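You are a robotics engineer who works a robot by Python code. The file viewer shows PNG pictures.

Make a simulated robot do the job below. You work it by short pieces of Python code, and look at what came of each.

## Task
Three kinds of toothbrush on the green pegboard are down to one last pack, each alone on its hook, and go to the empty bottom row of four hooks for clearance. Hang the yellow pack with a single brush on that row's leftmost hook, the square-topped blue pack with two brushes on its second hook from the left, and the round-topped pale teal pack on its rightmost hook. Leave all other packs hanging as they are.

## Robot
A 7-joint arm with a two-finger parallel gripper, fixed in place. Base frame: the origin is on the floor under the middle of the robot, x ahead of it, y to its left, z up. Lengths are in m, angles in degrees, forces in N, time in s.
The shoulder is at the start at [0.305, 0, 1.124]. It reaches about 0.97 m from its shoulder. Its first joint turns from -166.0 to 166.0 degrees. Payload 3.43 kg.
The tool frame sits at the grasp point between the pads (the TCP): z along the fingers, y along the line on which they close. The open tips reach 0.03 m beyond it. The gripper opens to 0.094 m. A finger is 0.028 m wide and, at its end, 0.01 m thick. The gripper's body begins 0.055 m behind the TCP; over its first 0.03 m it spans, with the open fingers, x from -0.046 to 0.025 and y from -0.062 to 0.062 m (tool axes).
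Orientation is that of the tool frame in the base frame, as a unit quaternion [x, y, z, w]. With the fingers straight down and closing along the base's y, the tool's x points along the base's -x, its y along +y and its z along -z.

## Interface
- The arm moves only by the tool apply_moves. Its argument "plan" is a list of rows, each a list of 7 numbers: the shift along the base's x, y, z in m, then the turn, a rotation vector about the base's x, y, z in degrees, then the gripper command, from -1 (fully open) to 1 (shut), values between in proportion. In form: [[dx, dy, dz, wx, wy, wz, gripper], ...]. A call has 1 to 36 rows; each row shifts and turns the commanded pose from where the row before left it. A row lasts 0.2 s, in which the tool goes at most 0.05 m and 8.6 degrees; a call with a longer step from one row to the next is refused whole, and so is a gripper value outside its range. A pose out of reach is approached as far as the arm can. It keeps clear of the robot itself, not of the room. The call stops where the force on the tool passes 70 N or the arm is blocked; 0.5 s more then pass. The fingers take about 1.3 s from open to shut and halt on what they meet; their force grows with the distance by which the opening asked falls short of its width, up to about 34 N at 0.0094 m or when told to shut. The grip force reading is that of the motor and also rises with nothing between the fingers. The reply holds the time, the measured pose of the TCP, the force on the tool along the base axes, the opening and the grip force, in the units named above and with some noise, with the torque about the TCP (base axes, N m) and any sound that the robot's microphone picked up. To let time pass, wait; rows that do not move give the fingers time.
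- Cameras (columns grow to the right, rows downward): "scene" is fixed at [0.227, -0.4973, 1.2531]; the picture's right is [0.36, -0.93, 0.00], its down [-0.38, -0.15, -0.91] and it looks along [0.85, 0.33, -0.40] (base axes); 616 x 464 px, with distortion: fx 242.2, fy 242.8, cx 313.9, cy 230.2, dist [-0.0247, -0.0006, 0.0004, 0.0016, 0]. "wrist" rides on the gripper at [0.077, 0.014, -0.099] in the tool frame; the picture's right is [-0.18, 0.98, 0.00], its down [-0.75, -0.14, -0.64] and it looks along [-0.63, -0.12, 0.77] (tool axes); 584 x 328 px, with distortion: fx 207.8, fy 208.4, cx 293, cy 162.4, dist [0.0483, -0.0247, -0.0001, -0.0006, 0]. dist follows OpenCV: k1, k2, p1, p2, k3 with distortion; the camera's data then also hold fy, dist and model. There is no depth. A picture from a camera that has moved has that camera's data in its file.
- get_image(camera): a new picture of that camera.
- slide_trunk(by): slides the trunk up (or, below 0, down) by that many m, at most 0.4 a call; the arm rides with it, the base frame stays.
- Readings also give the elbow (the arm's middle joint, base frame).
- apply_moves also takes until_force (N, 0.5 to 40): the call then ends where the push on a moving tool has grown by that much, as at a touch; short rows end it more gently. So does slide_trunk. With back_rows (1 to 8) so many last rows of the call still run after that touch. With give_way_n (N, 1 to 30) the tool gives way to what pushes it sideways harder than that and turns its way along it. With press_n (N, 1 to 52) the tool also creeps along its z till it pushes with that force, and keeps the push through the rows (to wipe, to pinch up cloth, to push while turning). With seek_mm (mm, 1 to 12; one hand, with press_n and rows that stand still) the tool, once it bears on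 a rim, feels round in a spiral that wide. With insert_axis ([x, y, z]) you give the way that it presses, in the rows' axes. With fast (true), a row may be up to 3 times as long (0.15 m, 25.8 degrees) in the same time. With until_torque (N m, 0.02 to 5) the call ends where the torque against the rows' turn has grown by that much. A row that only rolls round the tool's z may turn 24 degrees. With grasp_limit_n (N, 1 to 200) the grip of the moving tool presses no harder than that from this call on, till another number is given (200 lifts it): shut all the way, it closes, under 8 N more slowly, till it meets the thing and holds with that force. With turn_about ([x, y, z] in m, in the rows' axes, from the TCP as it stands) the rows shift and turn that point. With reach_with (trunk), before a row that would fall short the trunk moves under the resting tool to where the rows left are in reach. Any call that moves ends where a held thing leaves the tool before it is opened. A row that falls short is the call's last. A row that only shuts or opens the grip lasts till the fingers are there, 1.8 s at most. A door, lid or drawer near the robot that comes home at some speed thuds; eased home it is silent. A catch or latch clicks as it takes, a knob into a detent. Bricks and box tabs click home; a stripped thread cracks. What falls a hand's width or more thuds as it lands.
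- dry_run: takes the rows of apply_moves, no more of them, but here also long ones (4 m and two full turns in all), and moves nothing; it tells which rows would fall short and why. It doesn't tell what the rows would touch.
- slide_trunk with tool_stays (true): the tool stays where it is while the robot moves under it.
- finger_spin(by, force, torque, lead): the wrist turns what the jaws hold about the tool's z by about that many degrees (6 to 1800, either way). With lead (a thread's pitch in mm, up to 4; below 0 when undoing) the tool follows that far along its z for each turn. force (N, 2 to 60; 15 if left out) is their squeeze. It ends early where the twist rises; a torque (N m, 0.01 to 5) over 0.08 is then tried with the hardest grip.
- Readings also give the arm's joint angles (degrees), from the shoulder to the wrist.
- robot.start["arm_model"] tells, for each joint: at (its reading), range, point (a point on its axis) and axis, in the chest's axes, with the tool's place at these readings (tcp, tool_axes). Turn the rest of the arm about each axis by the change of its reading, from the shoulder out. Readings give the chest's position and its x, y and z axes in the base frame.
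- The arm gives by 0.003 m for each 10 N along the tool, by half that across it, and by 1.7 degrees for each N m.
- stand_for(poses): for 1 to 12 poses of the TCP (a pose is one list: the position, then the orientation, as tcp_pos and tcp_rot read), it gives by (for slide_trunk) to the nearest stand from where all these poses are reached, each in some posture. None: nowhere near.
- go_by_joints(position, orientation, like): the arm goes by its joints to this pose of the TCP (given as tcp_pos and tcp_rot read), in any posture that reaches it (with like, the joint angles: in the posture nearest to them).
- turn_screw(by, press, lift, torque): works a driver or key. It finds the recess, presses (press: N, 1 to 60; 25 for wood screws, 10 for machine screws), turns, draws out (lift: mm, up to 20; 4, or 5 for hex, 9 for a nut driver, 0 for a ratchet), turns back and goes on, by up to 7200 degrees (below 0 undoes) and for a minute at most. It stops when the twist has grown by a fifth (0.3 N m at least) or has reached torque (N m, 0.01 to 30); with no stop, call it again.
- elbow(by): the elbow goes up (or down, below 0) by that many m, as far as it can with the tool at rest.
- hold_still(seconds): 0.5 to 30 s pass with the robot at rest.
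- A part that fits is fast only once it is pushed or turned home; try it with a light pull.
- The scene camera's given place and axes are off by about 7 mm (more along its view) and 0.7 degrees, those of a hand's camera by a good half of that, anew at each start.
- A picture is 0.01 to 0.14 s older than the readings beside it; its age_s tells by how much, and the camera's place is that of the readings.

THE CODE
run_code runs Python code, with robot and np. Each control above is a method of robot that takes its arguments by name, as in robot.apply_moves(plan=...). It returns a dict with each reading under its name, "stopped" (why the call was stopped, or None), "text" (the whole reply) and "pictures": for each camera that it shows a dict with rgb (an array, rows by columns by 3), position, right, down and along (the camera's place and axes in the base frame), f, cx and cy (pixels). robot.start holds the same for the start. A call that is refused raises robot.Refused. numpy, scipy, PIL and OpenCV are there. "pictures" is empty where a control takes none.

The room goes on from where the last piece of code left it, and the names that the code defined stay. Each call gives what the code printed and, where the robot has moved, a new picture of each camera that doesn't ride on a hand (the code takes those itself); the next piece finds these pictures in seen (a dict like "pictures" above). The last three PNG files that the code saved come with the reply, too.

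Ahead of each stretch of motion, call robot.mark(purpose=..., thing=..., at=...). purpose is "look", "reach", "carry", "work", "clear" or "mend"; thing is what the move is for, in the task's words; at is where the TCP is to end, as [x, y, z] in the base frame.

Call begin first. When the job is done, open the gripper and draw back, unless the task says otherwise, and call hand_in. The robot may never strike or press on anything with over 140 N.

Request:
begin()

```text
The code runs in /workdir/runs/start0.
clock: 0.0
tcp_pos: [0.6965, 0.0132, 1.2788]
tcp_rot: [0.0, 1.0, 0.0, -0.001]
ft_force: [-1.2, -0.3, 0.8]
ft_torque: [0.0, -0.02, 0.0]
finger_gap: 0.0941
finger_force: 0.0
joint angles: [52.7, 114.7, -53.6, 103.7, 126.1, -115.2, 67.6]
elbow: [0.5508, -0.2637, 1.3123]
trunk travel left (down, up): [-0.239, 0.251]
chest position: [0.3066, 0.0005, 1.1228]
chest axes: [[1.0, 0.0, -0.0015], [0.0, 1.0, 0.0002], [0.0015, -0.0002, 1.0]]
at 0 s; pictures: scene
```

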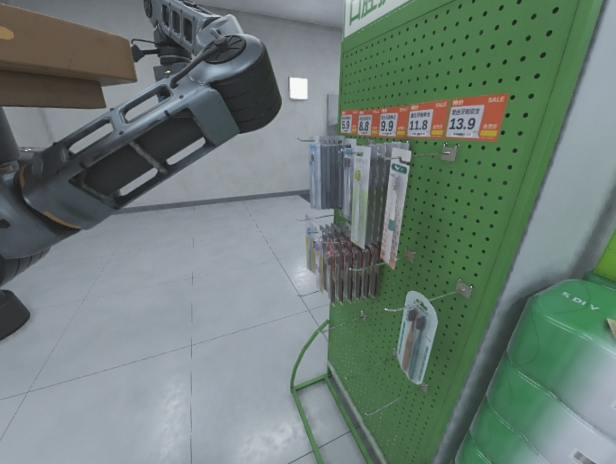

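```python
from PIL import Image
import cv2, json
print({k:v for k,v in robot.start.items() if k not in('pictures','text')})
s=robot.get_image(camera='scene'); w=robot.get_image(camera='wrist')
S0=s['pictures']['scene']; W0=w['pictures']['wrist']
for p in (S0,W0): print({k:v for k,v in p.items() if k!='rgb'})
Image.fromarray(S0['rgb']).crop((270,80,530,464)).resize((1040,1536),Image.LANCZOS).save('s.png')
Image.fromarray(W0['rgb']).resize((1168,656),Image.LANCZOS).save('w.png')
```

```text
{'stopped': None, 'clock': 0.0, 'tcp_pos': [0.6965, 0.0132, 1.2788], 'tcp_rot': [0.0, 1.0, 0.0, -0.001], 'ft_force': [-1.2, -0.3, 0.8], 'ft_torque': [0.0, -0.02, 0.0], 'finger_gap': 0.0941, 'finger_force': 0.0, 'joint angles': [52.7, 114.7, -53.6, 103.7, 126.1, -115.2, 67.6], 'elbow': [0.5508, -0.2637, 1.3123], 'trunk travel left (down, up)': [-0.239, 0.251], 'chest position': [0.3066, 0.0005, 1.1228], 'chest axes': [[1.0, 0.0, -0.0015], [0.0, 1.0, 0.0002], [0.0015, -0.0002, 1.0]], 'arm_model': {'at': [52.7, 114.66, -53.57, 103.72, 126.08, -115.17, 67.57], 'range': [[-164.0, 164.0], [-84.0, 124.0], [-147.0, 147.0], [2.0, 147.0], [-164.0, 164.0], [-115.0, 115.0], [-172.0, 172.0]], 'point': [[-0.0018, 0.0003, 0.1013], [-0.0017, 0.0002, 0.0013], [0.0648, -0.0871, 0.0518], [0.239, -0.2642, 0.1908], [0.3038, -0.1896, 0.2604], [0.3875, 0.0136, 0.3638], [0.3876, 0.0136, 0.2938]], 'axis': [[0.0015, -0.0002, -1.0], [-0.7955, -0.606, -0.0011], [0.5501, -0.7229, 0.4182], [-0.6769, -0.0927, 0.7302], [0.3446, 0.8367, 0.4257], [0.9243, -0.3816, 0.0019], [0.002, -0.0003, -1.0]], 'slides': [False, False, False, False, False, False, False], 'tcp': [0.3879, 0.0135, 0.1588], 'tool_axes': [[-1.0, 0.0, -0.002], [0.0, 1.0, -0.0003], [0.002, -0.0003, -1.0]]}}
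{'position': array([ 0.227 , -0.4973,  1.2531]), 'right': array([ 0.3616, -0.9323,  0.    ]), 'down': array([-0.3775, -0.1464, -0.9144]), 'along': array([ 0.8525,  0.3307, -0.4049]), 'f': 242.2, 'cx': 313.9, 'cy': 230.2, 'fy': 242.8, 'dist': array([-0.0247, -0.0006,  0.0004,  0.0016,  0.    ]), 'model': 'radial', 'age_s': 0.115}
{'position': array([0.6191, 0.0267, 1.3774]), 'right': array([ 1.841e-01,  9.829e-01, -1.000e-04]), 'down': array([ 0.7551, -0.1413,  0.6401]), 'along': array([ 0.6292, -0.118 , -0.7683]), 'f': 207.8, 'cx': 293.0, 'cy': 162.4, 'fy': 208.4, 'dist': array([ 0.0483, -0.0247, -0.0001, -0.0006,  0.    ]), 'model': 'radial', 'age_s': 0.085}
at 0 s; pictures: s.png, w.png
```

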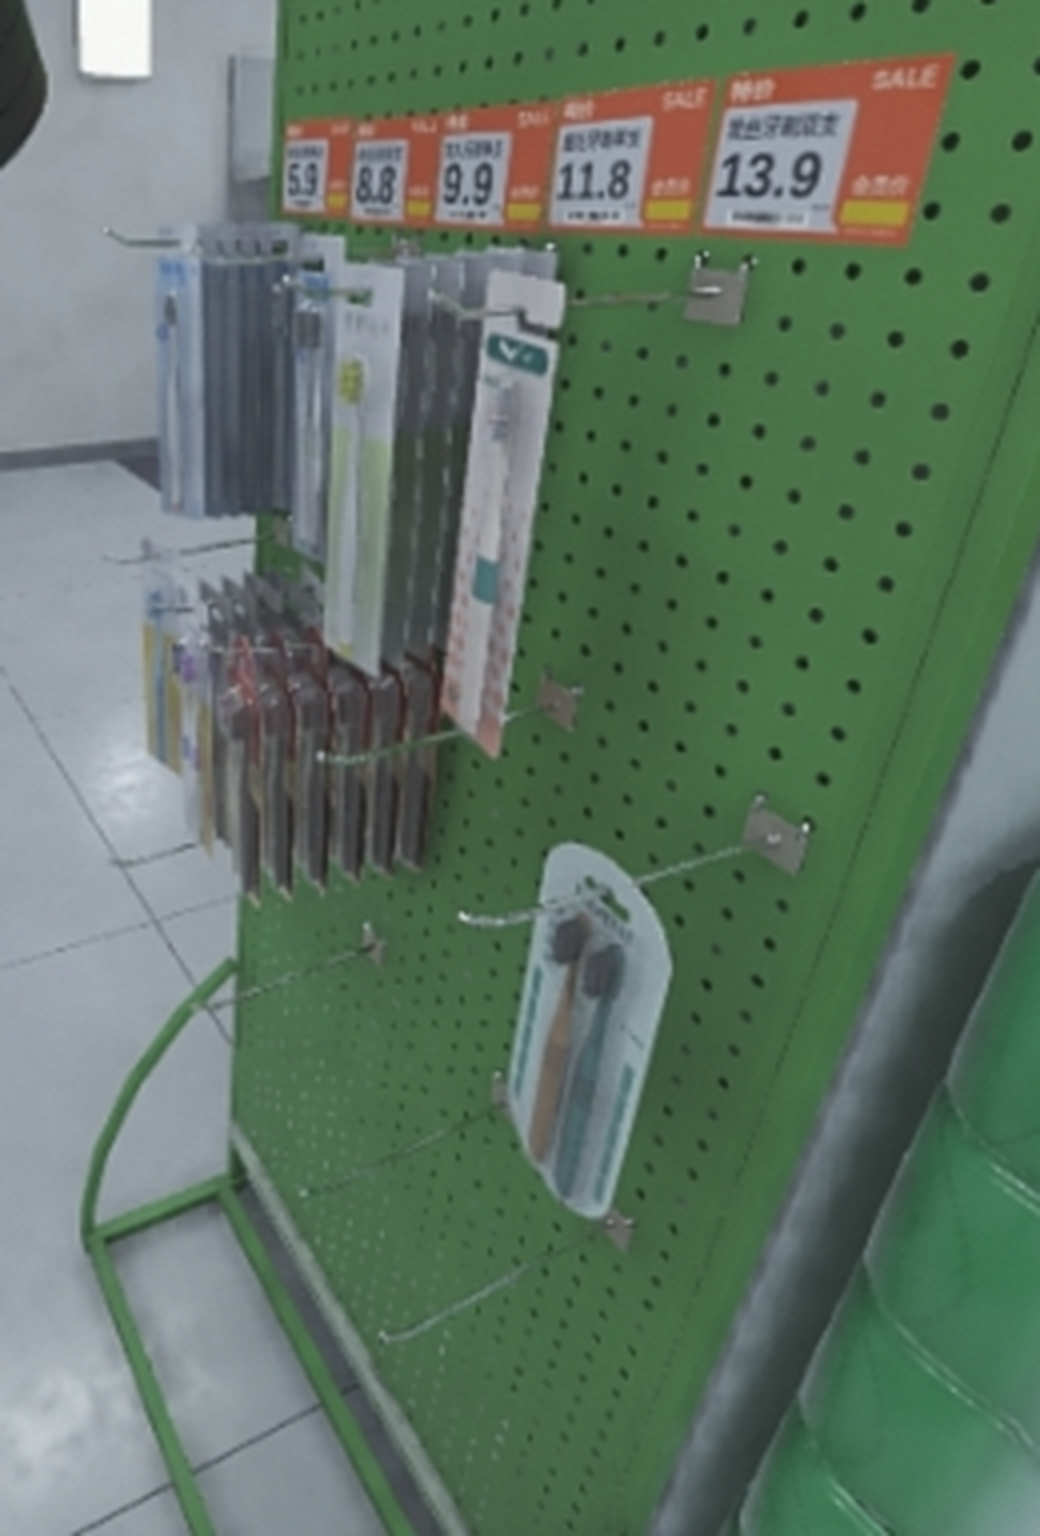

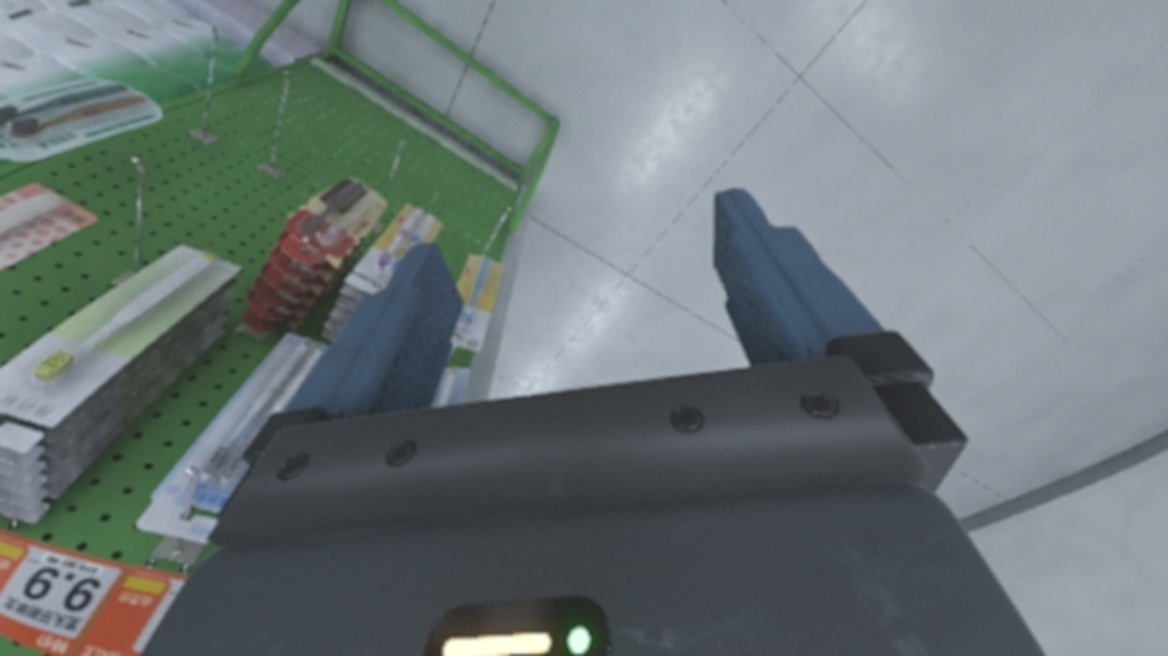

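```python
from scipy.spatial.transform import Rotation as R
from PIL import ImageDraw
np.set_printoptions(precision=4,suppress=True,linewidth=150)
def K(p): return np.array([[p['f'],0,p['cx']],[0,p['fy'],p['cy']],[0,0,1.]])
def RM(p):
    M=np.array([p['right'],p['down'],p['along']],float); u,_,v=np.linalg.svd(M); return u@v
def ray(p,uv):
    n=cv2.undistortPointsIter(np.array([[uv]],float),K(p),np.array(p['dist'],float),None,None,(3,100,1e-9))[0,0] if hasattr(cv2,'undistortPointsIter') else cv2.undistortPoints(np.array([[uv]],float),K(p),np.array(p['dist'],float))[0,0]
    d=RM(p).T@np.array([n[0],n[1],1]); return np.array(p['position'],float),d/np.linalg.norm(d)
def proj(p,X):
    X=np.atleast_2d(np.array(X,float)); c=(X-p['position'])@RM(p).T
    return cv2.projectPoints(c,np.zeros(3),np.zeros(3),K(p),np.array(p['dist'],float))[0][:,0]
def tri(*obs):
    A=np.zeros((3,3));b=np.zeros(3)
    for p,uv in obs:
        o,d=ray(p,uv);M=np.eye(3)-np.outer(d,d);A+=M;b+=M@o
    X=np.linalg.solve(A,b)
    return X,[np.round(proj(p,X)[0]-uv,1).tolist() for p,uv in obs]
def onplane(p,uv,P0,n):
    o,d=ray(p,uv);return o+d*((np.array(P0)-o)@n)/(d@n)
def crop(p,box,s,name,step=10,pts=None,gain=1.0):
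    a=p['rgb'] if isinstance(p,dict) else p
    a=np.clip(a.astype(float)*gain,0,255).astype(np.uint8)
    x0,y0,x1,y1=box
    im=Image.fromarray(a).crop(box).resize(((x1-x0)*s,(y1-y0)*s),Image.BICUBIC);d=ImageDraw.Draw(im)
    for x in range(-(-x0//step)*step,x1,step):
        X=(x-x0+.5)*s;d.line([X,0,X,8],fill='yellow');d.text((X+2,8),str(x),fill='yellow')
        for y in range(-(-y0//step)*step,y1,step):
            Y=(y-y0+.5)*s;d.rectangle([X-.6,Y-.6,X+.6,Y+.6],fill='yellow')
    for y in range(-(-y0//step)*step,y1,step):
        Y=(y-y0+.5)*s;d.line([0,Y,8,Y],fill='yellow');d.text((10,Y-5),str(y),fill='yellow')
    if pts is not None:
        for u,v in pts:
            X=(u-x0+.5)*s;Y=(v-y0+.5)*s;d.ellipse([X-3,Y-3,X+3,Y+3],outline='red')
    im.save(name)
def avg(cam,n=8):
    ps=[robot.get_image(camera=cam)['pictures'][cam] for i in range(n)]
    p=dict(ps[-1]);p['rgb']=np.mean([q['rgb'].astype(float) for q in ps],0).round().astype(np.uint8)
    for k in('position','right','down','along'): p[k]=np.mean([q[k] for q in ps],0)
    return p
S0=avg('scene',6);W0=avg('wrist',6)
crop(S0,(290,250,490,430),6,'s.png')
crop(S0,(290,120,490,300),6,'s2.png')
crop(W0,(0,0,290,300),4,'w.png')
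```

```text
at 0 s; pictures: s.png, s2.png, w.png
```

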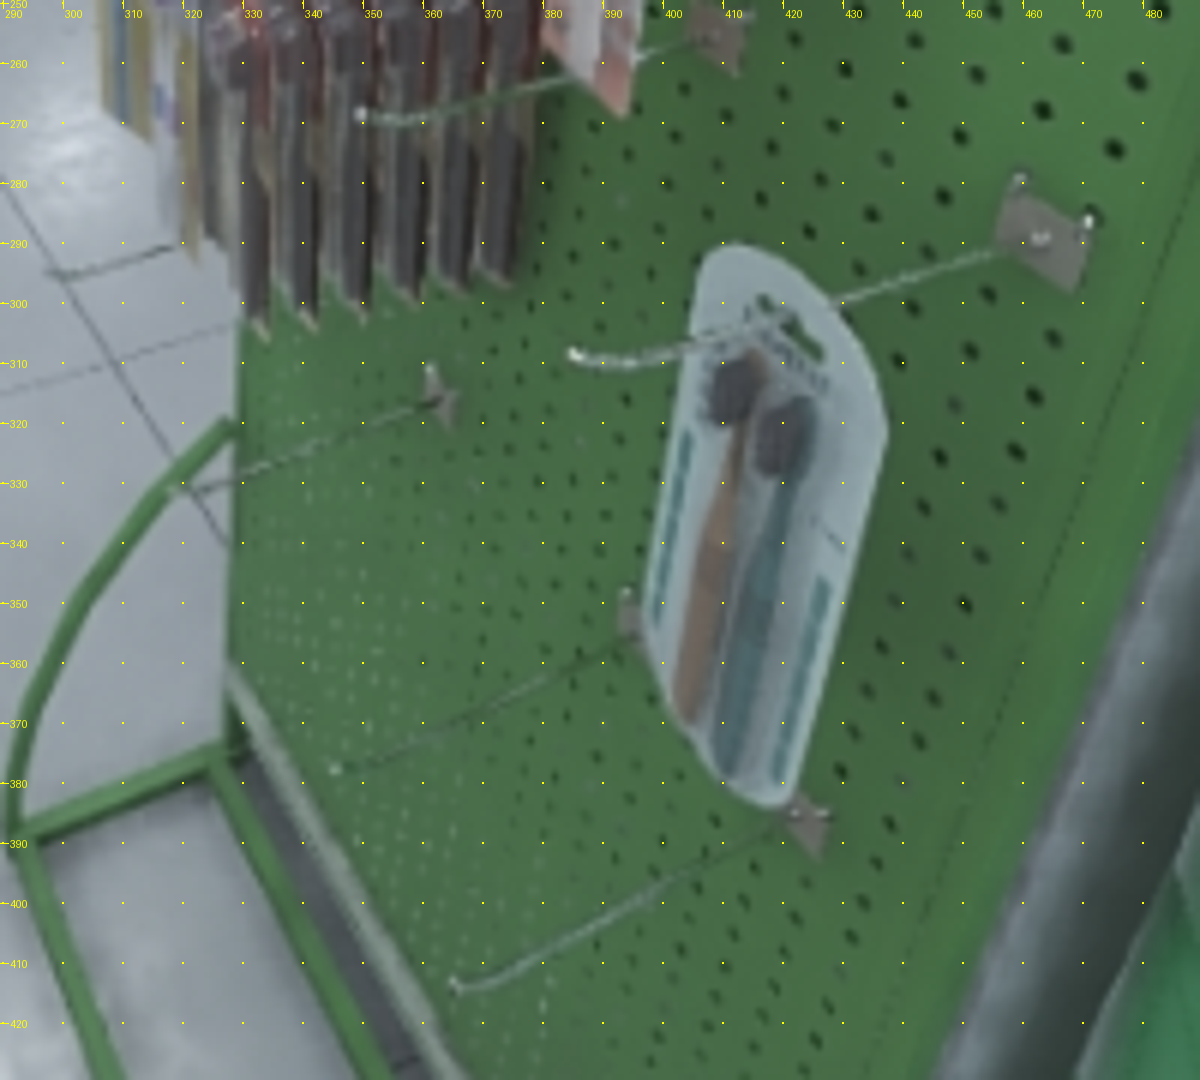

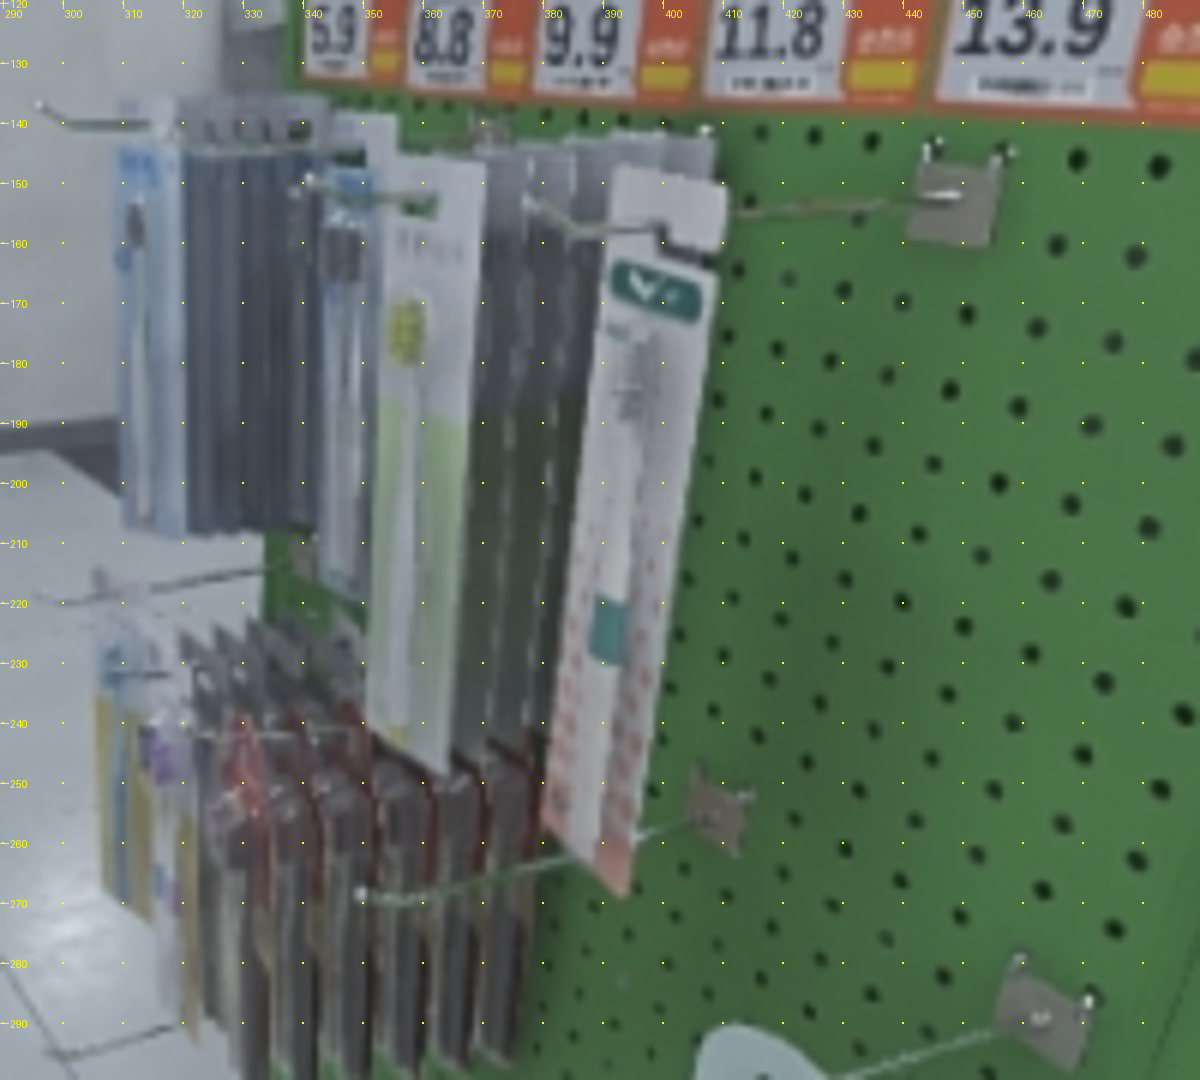

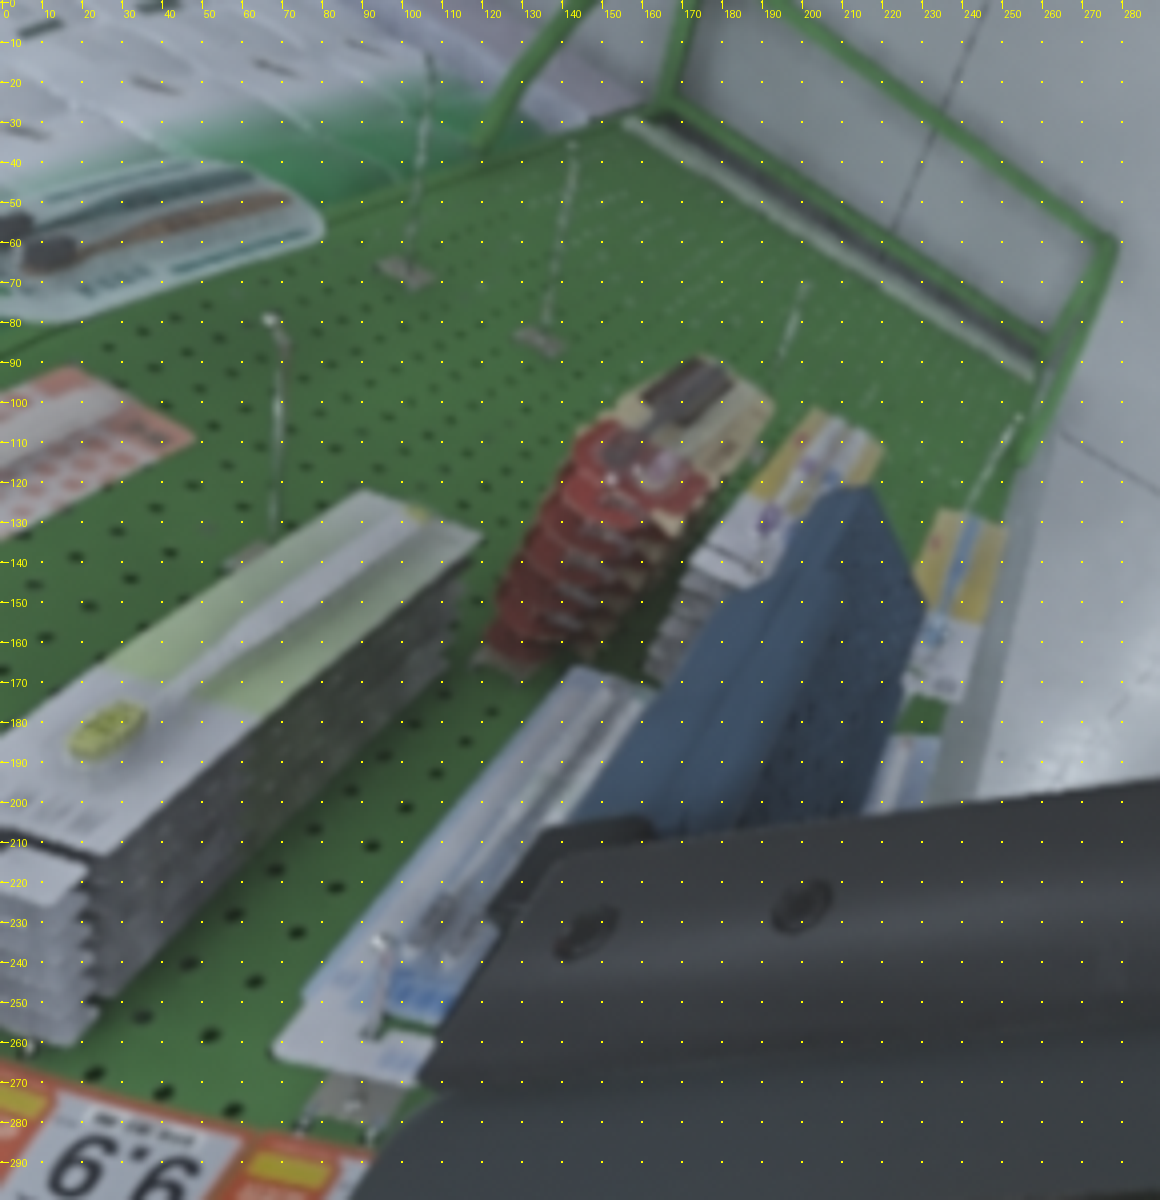

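```python
pairs={'b4tip':((365,413.5),(106.5,13.5)),'b4base':((423.5,387),(101.3,67.5)),'b3tip':((345.3,377.5),(142.5,35.8)),'b3base':((396,354),(134.5,85)),
'b2tip':((318,330.5),(201,70.5)),'m4tip':((349.7,268.3),(67,79.3)),'bluetip':((316,141),(94.5,235)),'bluebase':((371,142.5),(87.5,276)),'greenBL':((350.5,241),(120,133.5)),'greenBR':((363.5,248.5),(90,122)),'pinkBL':((379.5,257.5),(48,109)),'pinkBR':((393,269),(17,91)),
'foot':((293,389),(277,60)),'foot2':((326,375),(260,86)),'yelBR':((314.5,273.5),(234.5,127)),'yelBL':((306.5,267),(251,131))}
P={}
for k,(a,b) in pairs.items():
    X,r=tri((S0,a),(W0,b));P[k]=X;print(k,X,r)
```

```text
b4tip [ 0.5792 -0.4904  0.656 ] [[2.2, -2.1], [0.7, -2.4]]
b4base [ 0.7029 -0.6191  0.6443] [[2.2, -2.3], [1.1, -2.2]]
b3tip [ 0.647  -0.4264  0.6557] [[1.8, -1.6], [0.6, -2.0]]
b3base [ 0.7714 -0.5446  0.6531] [[1.8, -1.8], [0.9, -1.9]]
b2tip [ 0.7684 -0.305   0.6539] [[1.2, -0.9], [0.5, -1.3]]
m4tip [ 0.6719 -0.4111  0.9697] [[1.5, -1.6], [1.4, -2.2]]
bluetip [ 0.8188 -0.2754  1.2178] [[0.9, -2.1], [3.3, -3.9]]
bluebase [ 0.933  -0.3923  1.2125] [[1.1, -2.9], [3.7, -4.7]]
greenBL [ 0.7902 -0.3853  0.9776] [[1.6, -2.0], [1.8, -2.6]]
greenBR [ 0.7541 -0.4249  0.9804] [[1.5, -1.7], [1.6, -2.2]]
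pinkBL [ 0.7089 -0.4685  0.9911] [[2.2, -2.7], [2.5, -3.2]]
pinkBR [ 0.6667 -0.4988  0.9923] [[1.7, -2.1], [1.8, -2.4]]
foot [ 0.9198 -0.122   0.0411] [[1.3, -1.0], [0.5, -1.3]]
foot2 [ 1.0382 -0.2576  0.0631] [[1.4, -1.2], [0.6, -1.5]]
yelBR [ 0.9344 -0.2315  0.7497] [[1.6, -1.4], [1.0, -2.1]]
yelBL [ 0.9638 -0.1846  0.747 ] [[0.9, -0.8], [0.6, -1.2]]
at 0 s; pictures: none, as the robot has not moved
```

```python
AM=robot.start['arm_model']
def fk(q,chest=np.array([0.3066,0.0005,1.1228])):
    pts=np.array(AM['point'],float);ax=np.array(AM['axis'],float);tcp=np.array(AM['tcp'],float);T=np.array(AM['tool_axes'],float).T
    for i in range(7):
        r=R.from_rotvec(ax[i]/np.linalg.norm(ax[i])*np.radians(q[i]-AM['at'][i])).as_matrix();c=pts[i].copy()
        pts[i+1:]=(pts[i+1:]-c)@r.T+c;ax[i+1:]=ax[i+1:]@r.T;tcp=r@(tcp-c)+c;T=r@T
    return tcp+chest,T,pts+chest
from scipy.optimize import least_squares
rng_=np.array(AM['range'])
def ik(p,T,q0,chest=np.array([0.3066,0.0005,1.1228]),w=1e-4):
    def f(q):
        a,b,_=fk(q,chest);return np.r_[(a-p),0.3*R.from_matrix(b@T.T).as_rotvec(),w*np.radians(q-q0)]
    s=least_squares(f,np.clip(q0,rng_[:,0]+.1,rng_[:,1]-.1),bounds=(rng_[:,0],rng_[:,1]),x_scale=50)
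    return s.x,np.linalg.norm(s.fun[:6])
D=np.array([1,-1,0])/2**.5;UP=np.array([0,0,1.]);RT=np.cross(D,UP)
Tg=np.c_[UP,RT,D];qg=R.from_matrix(Tg).as_quat();print(qg)
q0=np.array(robot.start['joint angles'])
rs=np.random.RandomState(0)
sol=[]
for i in range(40):
    q,e=ik(np.array([0.74,-0.06,1.2]),Tg,q0 if i==0 else rs.uniform(rng_[:,0],rng_[:,1]))
    if e<1e-3: sol.append((np.abs(q-q0).max(),q.round(),fk(q)[2][3]))
for s_ in sorted(sol,key=lambda a:a[0]):print(s_)
T0=R.from_quat(robot.start['tcp_rot'])
rv=(R.from_matrix(Tg)*T0.inv()).as_rotvec(degrees=True);print(rv)
print(robot.dry_run(plan=[[0.04,-0.07,-0.08,*rv,-1]])['text'])
poses=[[0.95,-0.21,0.91],[0.92,-0.16,0.6],[0.87,-0.33,1.16],[0.77,-0.3,0.6],[0.62,-0.56,0.91],[0.58,-0.49,0.6]]
for p in poses: print(robot.stand_for(poses=[list(p)+list(qg)])['text'])
print(robot.stand_for(poses=[list(p)+list(qg) for p in poses])['text'])
crop(S0,(0,0,300,200),4,'s.png',step=50,gain=1.5)
```

```text
[ 0.6533 -0.2706  0.6533  0.2706]
(np.float64(134.6167947670296), array([-82., 101.,  80., 144.,  -6., -18.,  81.]), array([0.3983, 0.3856, 1.2077]))
(np.float64(138.45760916178895), array([-84., 113.,  85., 144.,  28., -21.,  42.]), array([0.3849, 0.3646, 1.2823]))
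(np.float64(141.27086693477375), array([-81.,  98.,  78., 144., -15., -19.,  91.]), array([0.4026, 0.3882, 1.1885]))
(np.float64(143.741163002189), array([-84., 124.,  90., 144.,  48., -29.,  18.]), array([0.3776, 0.3291, 1.3493]))
(np.float64(144.81933475495498), array([-81.,  94.,  76., 144., 154.,  20., -77.]), array([0.4085, 0.39  , 1.1638]))
(np.float64(164.77007329021404), array([-79.,  88.,  74., 144., -39., -24., 118.]), array([0.4193, 0.389 , 1.1239]))
(np.float64(176.4072411354993), array([-57.,  53.,  45., 144., 116.,  61., -20.]), array([0.5127, 0.2675, 0.9017]))
(np.float64(183.1357232967359), array([-50.,  48.,  37., 144., 116.,  68., -16.]), array([0.5292, 0.2315, 0.8786]))
(np.float64(183.98630349741094), array([ 109.,  -69., -118.,  144.,  121.,   41.,  -34.]), array([0.4626, 0.3518, 0.9991]))
(np.float64(188.81159966873122), array([-29.,  41.,  14., 144., -63., -84., 172.]), array([0.5658, 0.135 , 0.8454]))
(np.float64(188.81534789709968), array([-29.,  41.,  14., 144., -63., -84., 172.]), array([0.5658, 0.1352, 0.8454]))
(np.float64(207.13235189032935), array([-16.,  40.,   0., 144., 119.,  92.,  -4.]), array([0.5824, 0.0819, 0.8409]))
(np.float64(210.88437225338396), array([-10.,  40.,  -6., 144., 120.,  96.,  -2.]), array([0.5895, 0.0566, 0.8418]))
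(np.float64(230.1660779936559), array([-162.,  -48.,  143.,  144.,  127.,  115.,   11.]), array([ 0.6179, -0.0751,  0.8791]))
(np.float64(230.19999983768128), array([-162.,  -48.,  143.,  144.,  127.,  115.,   12.]), array([ 0.6179, -0.0753,  0.8792]))
(np.float64(236.08098535475355), array([-162.,  -48.,  143.,  144.,  -53., -115., -168.]), array([ 0.6179, -0.0753,  0.8792]))
(np.float64(236.0947447809428), array([  18.,   48.,  -37.,  144.,  -53., -115., -168.]), array([ 0.618 , -0.0753,  0.8791]))
(np.float64(236.22238785298185), array([  18.,   48.,  -37.,  144.,  -53., -115., -169.]), array([ 0.6178, -0.0742,  0.8786]))
(np.float64(239.59953249610876), array([  12.,   45.,  -31.,  144.,  -55., -111., -172.]), array([ 0.6128, -0.0451,  0.8655]))
(np.float64(239.5999932747743), array([  12.,   45.,  -31.,  144.,  -55., -111., -172.]), array([ 0.6128, -0.0451,  0.8655]))
(np.float64(239.59999903777745), array([  12.,   45.,  -31.,  144.,  -55., -111., -172.]), array([ 0.6128, -0.0451,  0.8655]))
(np.float64(289.60754536328443), array([ -83.,  108.,   83.,  144., -164.,   19., -124.]), array([0.3893, 0.3745, 1.2543]))
(np.float64(290.087988002674), array([ -83.,  108.,   83.,  144., -164.,   19., -124.]), array([0.3895, 0.3749, 1.2533]))
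[-100.7252   41.7217  100.9268]
would fall short: row 1 (row 1: the arm would meet the robot's body; short by 0.109 m and 142.0 degrees; another posture of the arm reaches the last pose; with reach_with the robot looks for a place from which the rows are in reach)
by: 0.0
by: -0.2
by: 0.0
by: -0.1
by: 0.0
by: -0.1
by: -0.2
at 0 s; pictures: scene, s.png
```

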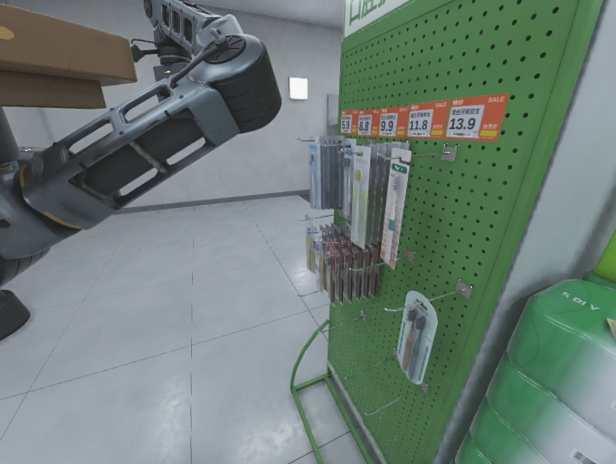

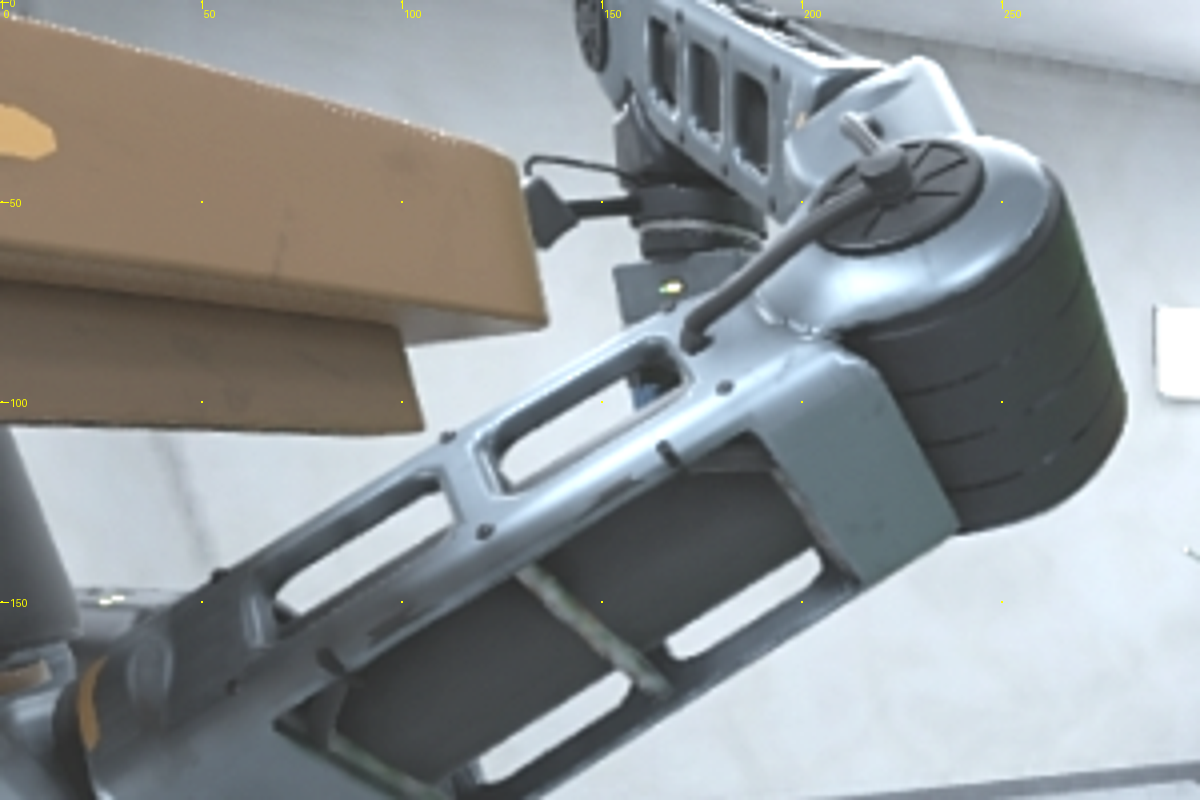

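```python
def Tp(pitch,yaw=0,D=D):
    d=R.from_rotvec([0,0,yaw],degrees=True).apply(D);c,s=np.cos(np.radians(pitch)),np.sin(np.radians(pitch))
    z=d*c-UP*s;x=UP*c+d*s;return np.c_[x,np.cross(z,x),z]
pA=np.array([0.76,-0.02,1.06]);TA=Tp(20)
p0=np.array(robot.start['tcp_pos'])
sol=[]
for i in range(80):
    q,e=ik(pA,TA,q0 if i==0 else rs.uniform(rng_[:,0],rng_[:,1]))
    if e<1e-3 and not any(np.abs(q-s_[1]).max()<8 for s_ in sol):
        path=[fk(q0+(q-q0)*t) for t in np.linspace(0,1,30)]
        X=np.array([a[0] for a in path]);u=(pA-p0)/np.linalg.norm(pA-p0);t=np.clip((X-p0)@u,0,np.linalg.norm(pA-p0))
        dev=np.linalg.norm(X-p0-np.outer(t,u),axis=1).max()
        sol.append((round(np.abs(q-q0).max()),q.round(),fk(q)[2][3].round(2),round(dev,2),round((X@D).max(),2)))
for s_ in sorted(sol,key=lambda a:a[3]):print(s_)
def seq(poses,start=None,g=-1):
    p,T=start;rows=[]
    for p2,T2 in poses:
        rows.append([*(np.array(p2)-p),*R.from_matrix(T2@T.T).as_rotvec(degrees=True),g]);p,T=np.array(p2),T2
    return rows
st=(p0,T0.as_matrix())
def roll(T,a): return T@R.from_rotvec([0,0,a],degrees=True).as_matrix()
for sg in(1,-1):
    ps=[]
    for t in np.linspace(0,1,13)[1:]:
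        ps.append((p0+(pA-p0)*t,roll(Tp(90-70*t,45*(1-t)),sg*180*(1-t))))
    r=robot.dry_run(plan=seq(ps+[([0.95,-0.21,0.91],Tg)],st));print(sg,r['text'],r.keys())
```

```text
(103, array([  37.,  124., -109.,  139.,   59., -110.,  -35.]), array([ 0.6 , -0.18,  1.34]), np.float64(0.02), np.float64(0.55))
(173, array([ 104.,  -58., -110.,  139.,  109.,   57.,   -9.]), array([0.42, 0.33, 0.92]), np.float64(0.1), np.float64(0.56))
(198, array([ 98., -84., -94., 139., 114.,  30., -24.]), array([0.4 , 0.39, 1.08]), np.float64(0.11), np.float64(0.55))
(230, array([   2.,   31.,  -25.,  139.,  -56., -115., -162.]), array([0.54, 0.01, 0.8 ]), np.float64(0.16), np.float64(0.58))
(240, array([ -33.,   29.,   15.,  139.,  -64.,  -98., -172.]), array([0.5 , 0.12, 0.79]), np.float64(0.2), np.float64(0.57))
(230, array([  2.,  31., -25., 139., 124., 115.,  18.]), array([0.54, 0.01, 0.8 ]), np.float64(0.27), np.float64(0.58))
(199, array([ 98., -84., -94., 139., -66., -30., 155.]), array([0.4 , 0.39, 1.08]), np.float64(0.29), np.float64(0.65))
(197, array([-75.,  55.,  68., 139., -71., -60., 172.]), array([0.43, 0.32, 0.91]), np.float64(0.31), np.float64(0.6))
(197, array([ 105.,  -56., -112.,  139.,  -71.,  -60.,  172.]), array([0.43, 0.32, 0.91]), np.float64(0.31), np.float64(0.67))
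(247, array([  37.,  124., -109.,  139., -121.,  110.,  145.]), array([ 0.6 , -0.18,  1.34]), np.float64(0.31), np.float64(0.55))
(215, array([-31.,  29.,  12., 139., 117.,  99.,   9.]), array([0.51, 0.11, 0.79]), np.float64(0.33), np.float64(0.58))
(202, array([-53.,  35.,  39., 139., 113.,  86.,   2.]), array([0.48, 0.19, 0.81]), np.float64(0.37), np.float64(0.59))
(184, array([-70.,  48.,  60., 139., 110.,  69.,  -5.]), array([0.44, 0.28, 0.87]), np.float64(0.41), np.float64(0.6))
(189, array([-82.,  89.,  88., 139., -63., -25., 150.]), array([0.4 , 0.39, 1.12]), np.float64(0.45), np.float64(0.66))
(156, array([-81.,  73.,  80., 139., 110.,  41., -17.]), array([0.41, 0.38, 1.01]), np.float64(0.47), np.float64(0.62))
(144, array([-82.,  94.,  91., 139., 122.,  21., -36.]), array([0.4 , 0.39, 1.15]), np.float64(0.51), np.float64(0.63))
(150, array([-82., 104.,  96., 139., 146.,  12., -64.]), array([0.4 , 0.38, 1.22]), np.float64(0.52), np.float64(0.63))
(151, array([-81., 106.,  98., 139., -23., -11., 104.]), array([0.4 , 0.38, 1.23]), np.float64(0.52), np.float64(0.68))
(153, array([-81., 109.,  99., 139.,  -7., -10.,  87.]), array([0.4 , 0.37, 1.25]), np.float64(0.53), np.float64(0.68))
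(283, array([ -80.,  114.,  102.,  140., -157.,   11., -125.]), array([0.41, 0.36, 1.28]), np.float64(0.56), np.float64(0.68))
(161, array([-78., 121., 107., 139.,  49., -16.,  27.]), array([0.41, 0.34, 1.32]), np.float64(0.56), np.float64(0.67))
(275, array([ -80.,  116.,  104.,  140., -148.,   12., -134.]), array([0.41, 0.35, 1.29]), np.float64(0.57), np.float64(0.69))
1 would fall short: row 12 (row 12: the arm would meet the robot's body; short by 0.005 m and 4.0 degrees; another posture of the arm reaches the last pose; with reach_with the robot looks for a place from which the rows are in reach) dict_keys(['stopped', 'text', 'would fall short', 'pictures'])
-1 would fall short: row 6, 7, 8, 9, 10, 11, 12, 13 (row 6: joint 7 at its end (1 is at the shoulder); short by 0.012 m and 12.0 degrees; another posture of the arm reaches the last pose; with reach_with the robot looks for a place from which the rows are in reach) dict_keys(['stopped', 'text', 'would fall short', 'pictures'])
at 0 s; pictures: scene
```

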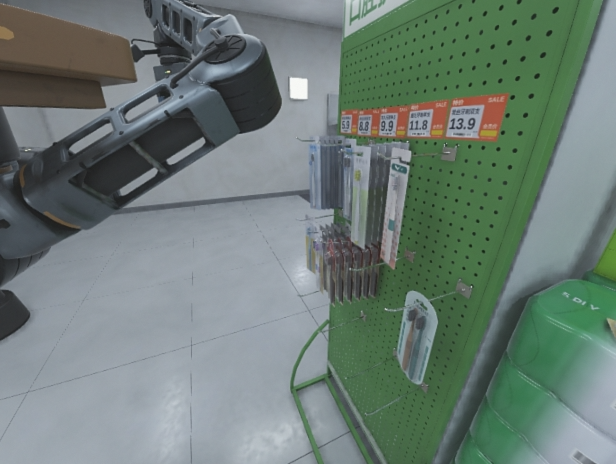

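```python
def turnpath(pA,pitch,n=8):
    return [(p0+(np.array(pA)-p0)*t,roll(Tp(90-(90-pitch)*t,45*(1-t)),180*(1-t))) for t in np.linspace(0,1,n+1)[1:]]
Y=np.array([0.95,-0.21,0.91]);B1=np.array([0.92,-0.16,0.6]);BL=np.array([0.87,-0.33,1.16]);B2=np.array([0.77,-0.3,0.6]);TE=np.array([0.62,-0.56,0.91]);B4=np.array([0.58,-0.49,0.6])
rest=[Y-.1*D,Y,Y-.1*D,B1-.04*D,B1+.05*D,B1-.08*D,BL-.16*D,BL,BL-.14*D,B2-.05*D,B2+.05*D,B2-.08*D,TE-.15*D,TE,TE-.13*D,B4-.05*D,B4+.05*D,B4-.1*D]
for pA_,pt in (([0.78,-0.04,1.05],25),([0.79,-0.05,1.02],20),([0.78,-0.04,1.0],20)):
    ps=turnpath(pA_,pt)
    print(pA_,robot.dry_run(plan=seq(ps+[(p,Tg) for p in rest[:14]],st))['text'])
    print('direct',robot.dry_run(plan=seq(ps[-1:]+[(p,Tg) for p in rest[:3]],st))['text'])
    print('teal',robot.dry_run(plan=seq(ps+[(p,Tg) for p in rest[:3]+rest[12:]],st))['text'])
```

```text
[0.78, -0.04, 1.05] every row is in reach
direct would fall short: row 1, 2, 3, 4 (row 1: the arm would meet the robot's body; short by 0.226 m and 129.0 degrees; another posture of the arm reaches the last pose; with reach_with the robot looks for a place from which the rows are in reach)
teal would fall short: row 17 (row 17: the arm would meet the robot's body; short by 0.046 m and 0.0 degrees; another posture of the arm reaches the last pose; with reach_with the robot looks for a place from which the rows are in reach)
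[0.79, -0.05, 1.02] every row is in reach
direct would fall short: row 1, 2, 3, 4 (row 1: the arm would meet the robot's body; short by 0.257 m and 131.0 degrees; another posture of the arm reaches the last pose; with reach_with the robot looks for a place from which the rows are in reach)
teal would fall short: row 17 (row 17: the arm would meet the robot's body; short by 0.046 m and 0.0 degrees; another posture of the arm reaches the last pose; with reach_with the robot looks for a place from which the rows are in reach)
[0.78, -0.04, 1.0] every row is in reach
direct would fall short: row 1, 2, 3, 4 (row 1: the arm would meet the robot's body; short by 0.266 m and 129.0 degrees; another posture of the arm reaches the last pose; with reach_with the robot looks for a place from which the rows are in reach)
teal would fall short: row 17 (row 17: the arm would meet the robot's body; short by 0.046 m and 0.0 degrees; another posture of the arm reaches the last pose; with reach_with the robot looks for a place from which the rows are in reach)
at 0 s; pictures: scene
```

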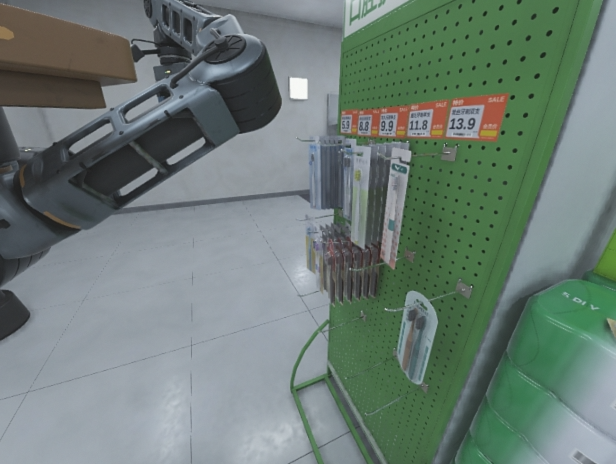

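```python
pA=np.array([0.78,-0.04,1.05])
ps=turnpath(pA,25,19)
rows=seq(ps,st)
print(max(np.linalg.norm(r[3:6]) for r in rows))
def show(r):
    print({k:r.get(k) for k in('stopped','clock','tcp_pos','tcp_rot','ft_force','ft_torque','finger_gap','finger_force','joint angles','elbow','chest position')})
    if 'sound' in r['text'].lower() or 'heard' in r['text'].lower(): print(r['text'])
robot.mark(purpose='reach',thing='yellow pack with a single brush',at=[0.94,-0.2,0.91])
r=robot.apply_moves(plan=rows);show(r)
cur=ps[-1];last=r
W1=avg('wrist',6);W1['r']=r;W0['r']=robot.start
crop(W1,(0,0,584,328),3,'w.png',step=20)
print(robot.get_image(camera='wrist').keys())
```

```text
9.31941350698734
Traceback (most recent call last):
  File "code7", line 10, in <module>
    r=robot.apply_moves(plan=rows);show(r)
Refused: row 14 steps farther than a row can; nothing moved
at 0 s; pictures: scene
```

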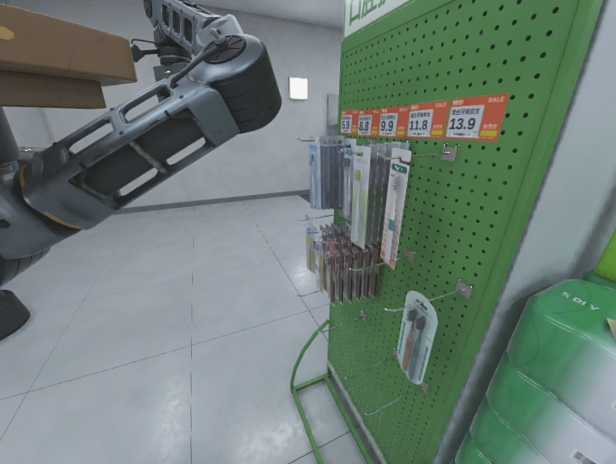

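```python
ps=turnpath(pA,25,22)
rows=seq(ps,st)
robot.mark(purpose='reach',thing='yellow pack with a single brush',at=[0.94,-0.2,0.91])
r=robot.apply_moves(plan=rows);show(r)
cur=ps[-1];last=r
W1=avg('wrist',6);W1['r']=r;W0['r']=robot.start
crop(W1,(0,0,584,328),3,'w.png',step=20)
print(robot.get_image(camera='wrist').keys())
```

```text
{'stopped': None, 'clock': 5.6, 'tcp_pos': [0.7772, -0.0398, 1.0526], 'tcp_rot': [0.78, -0.323, 0.495, 0.205], 'ft_force': [-1.0, 0.4, -0.2], 'ft_torque': [0.07, 0.03, 0.0], 'finger_gap': 0.0941, 'finger_force': 0.1, 'joint angles': [44.4, 116.7, -102.1, 137.3, 55.2, -110.5, -44.5], 'elbow': [0.5897, -0.2254, 1.2963], 'chest position': [0.3066, 0.0006, 1.1227]}
dict_keys(['stopped', 'text', 'taken', 'pictures'])
at 6 s; pictures: scene, w.png
```

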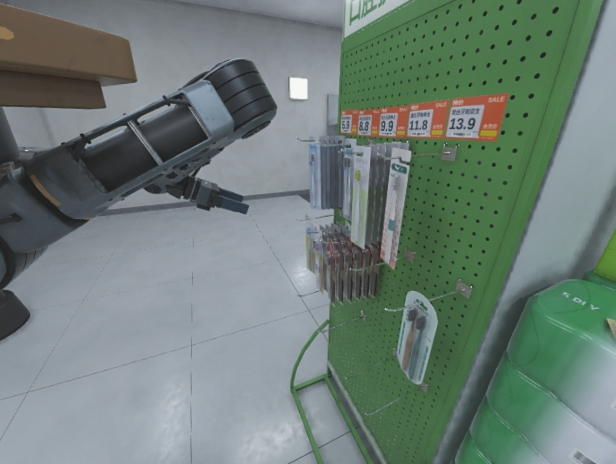

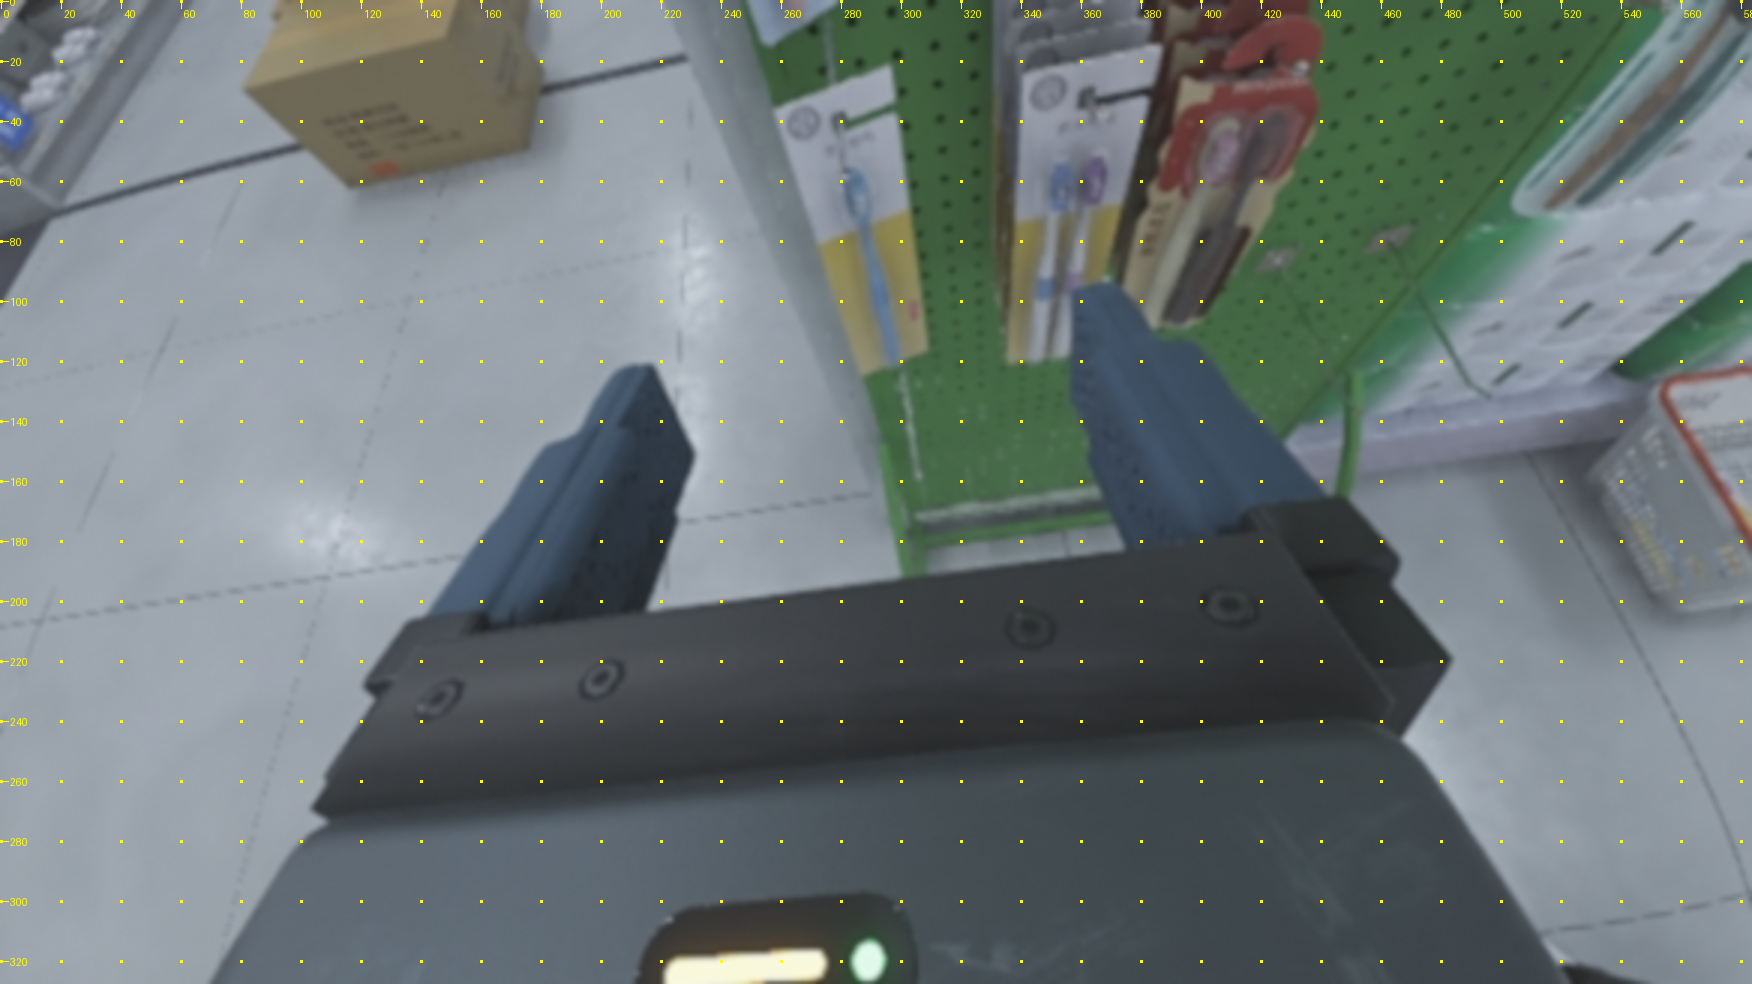

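```python
crop(W1,(235,0,395,180),8,'w.png')
crop(W1,(380,0,584,150),7,'w2.png')
crop(W0,(180,50,290,200),9,'w3.png')
S1=avg('scene',6);S1['r']=last
print(W1['position'],W1['along'])
```

```text
[ 0.7258 -0.0083  1.1623] [ 0.3848 -0.2174 -0.897 ]
at 6 s; pictures: w.png, w2.png, w3.png
```

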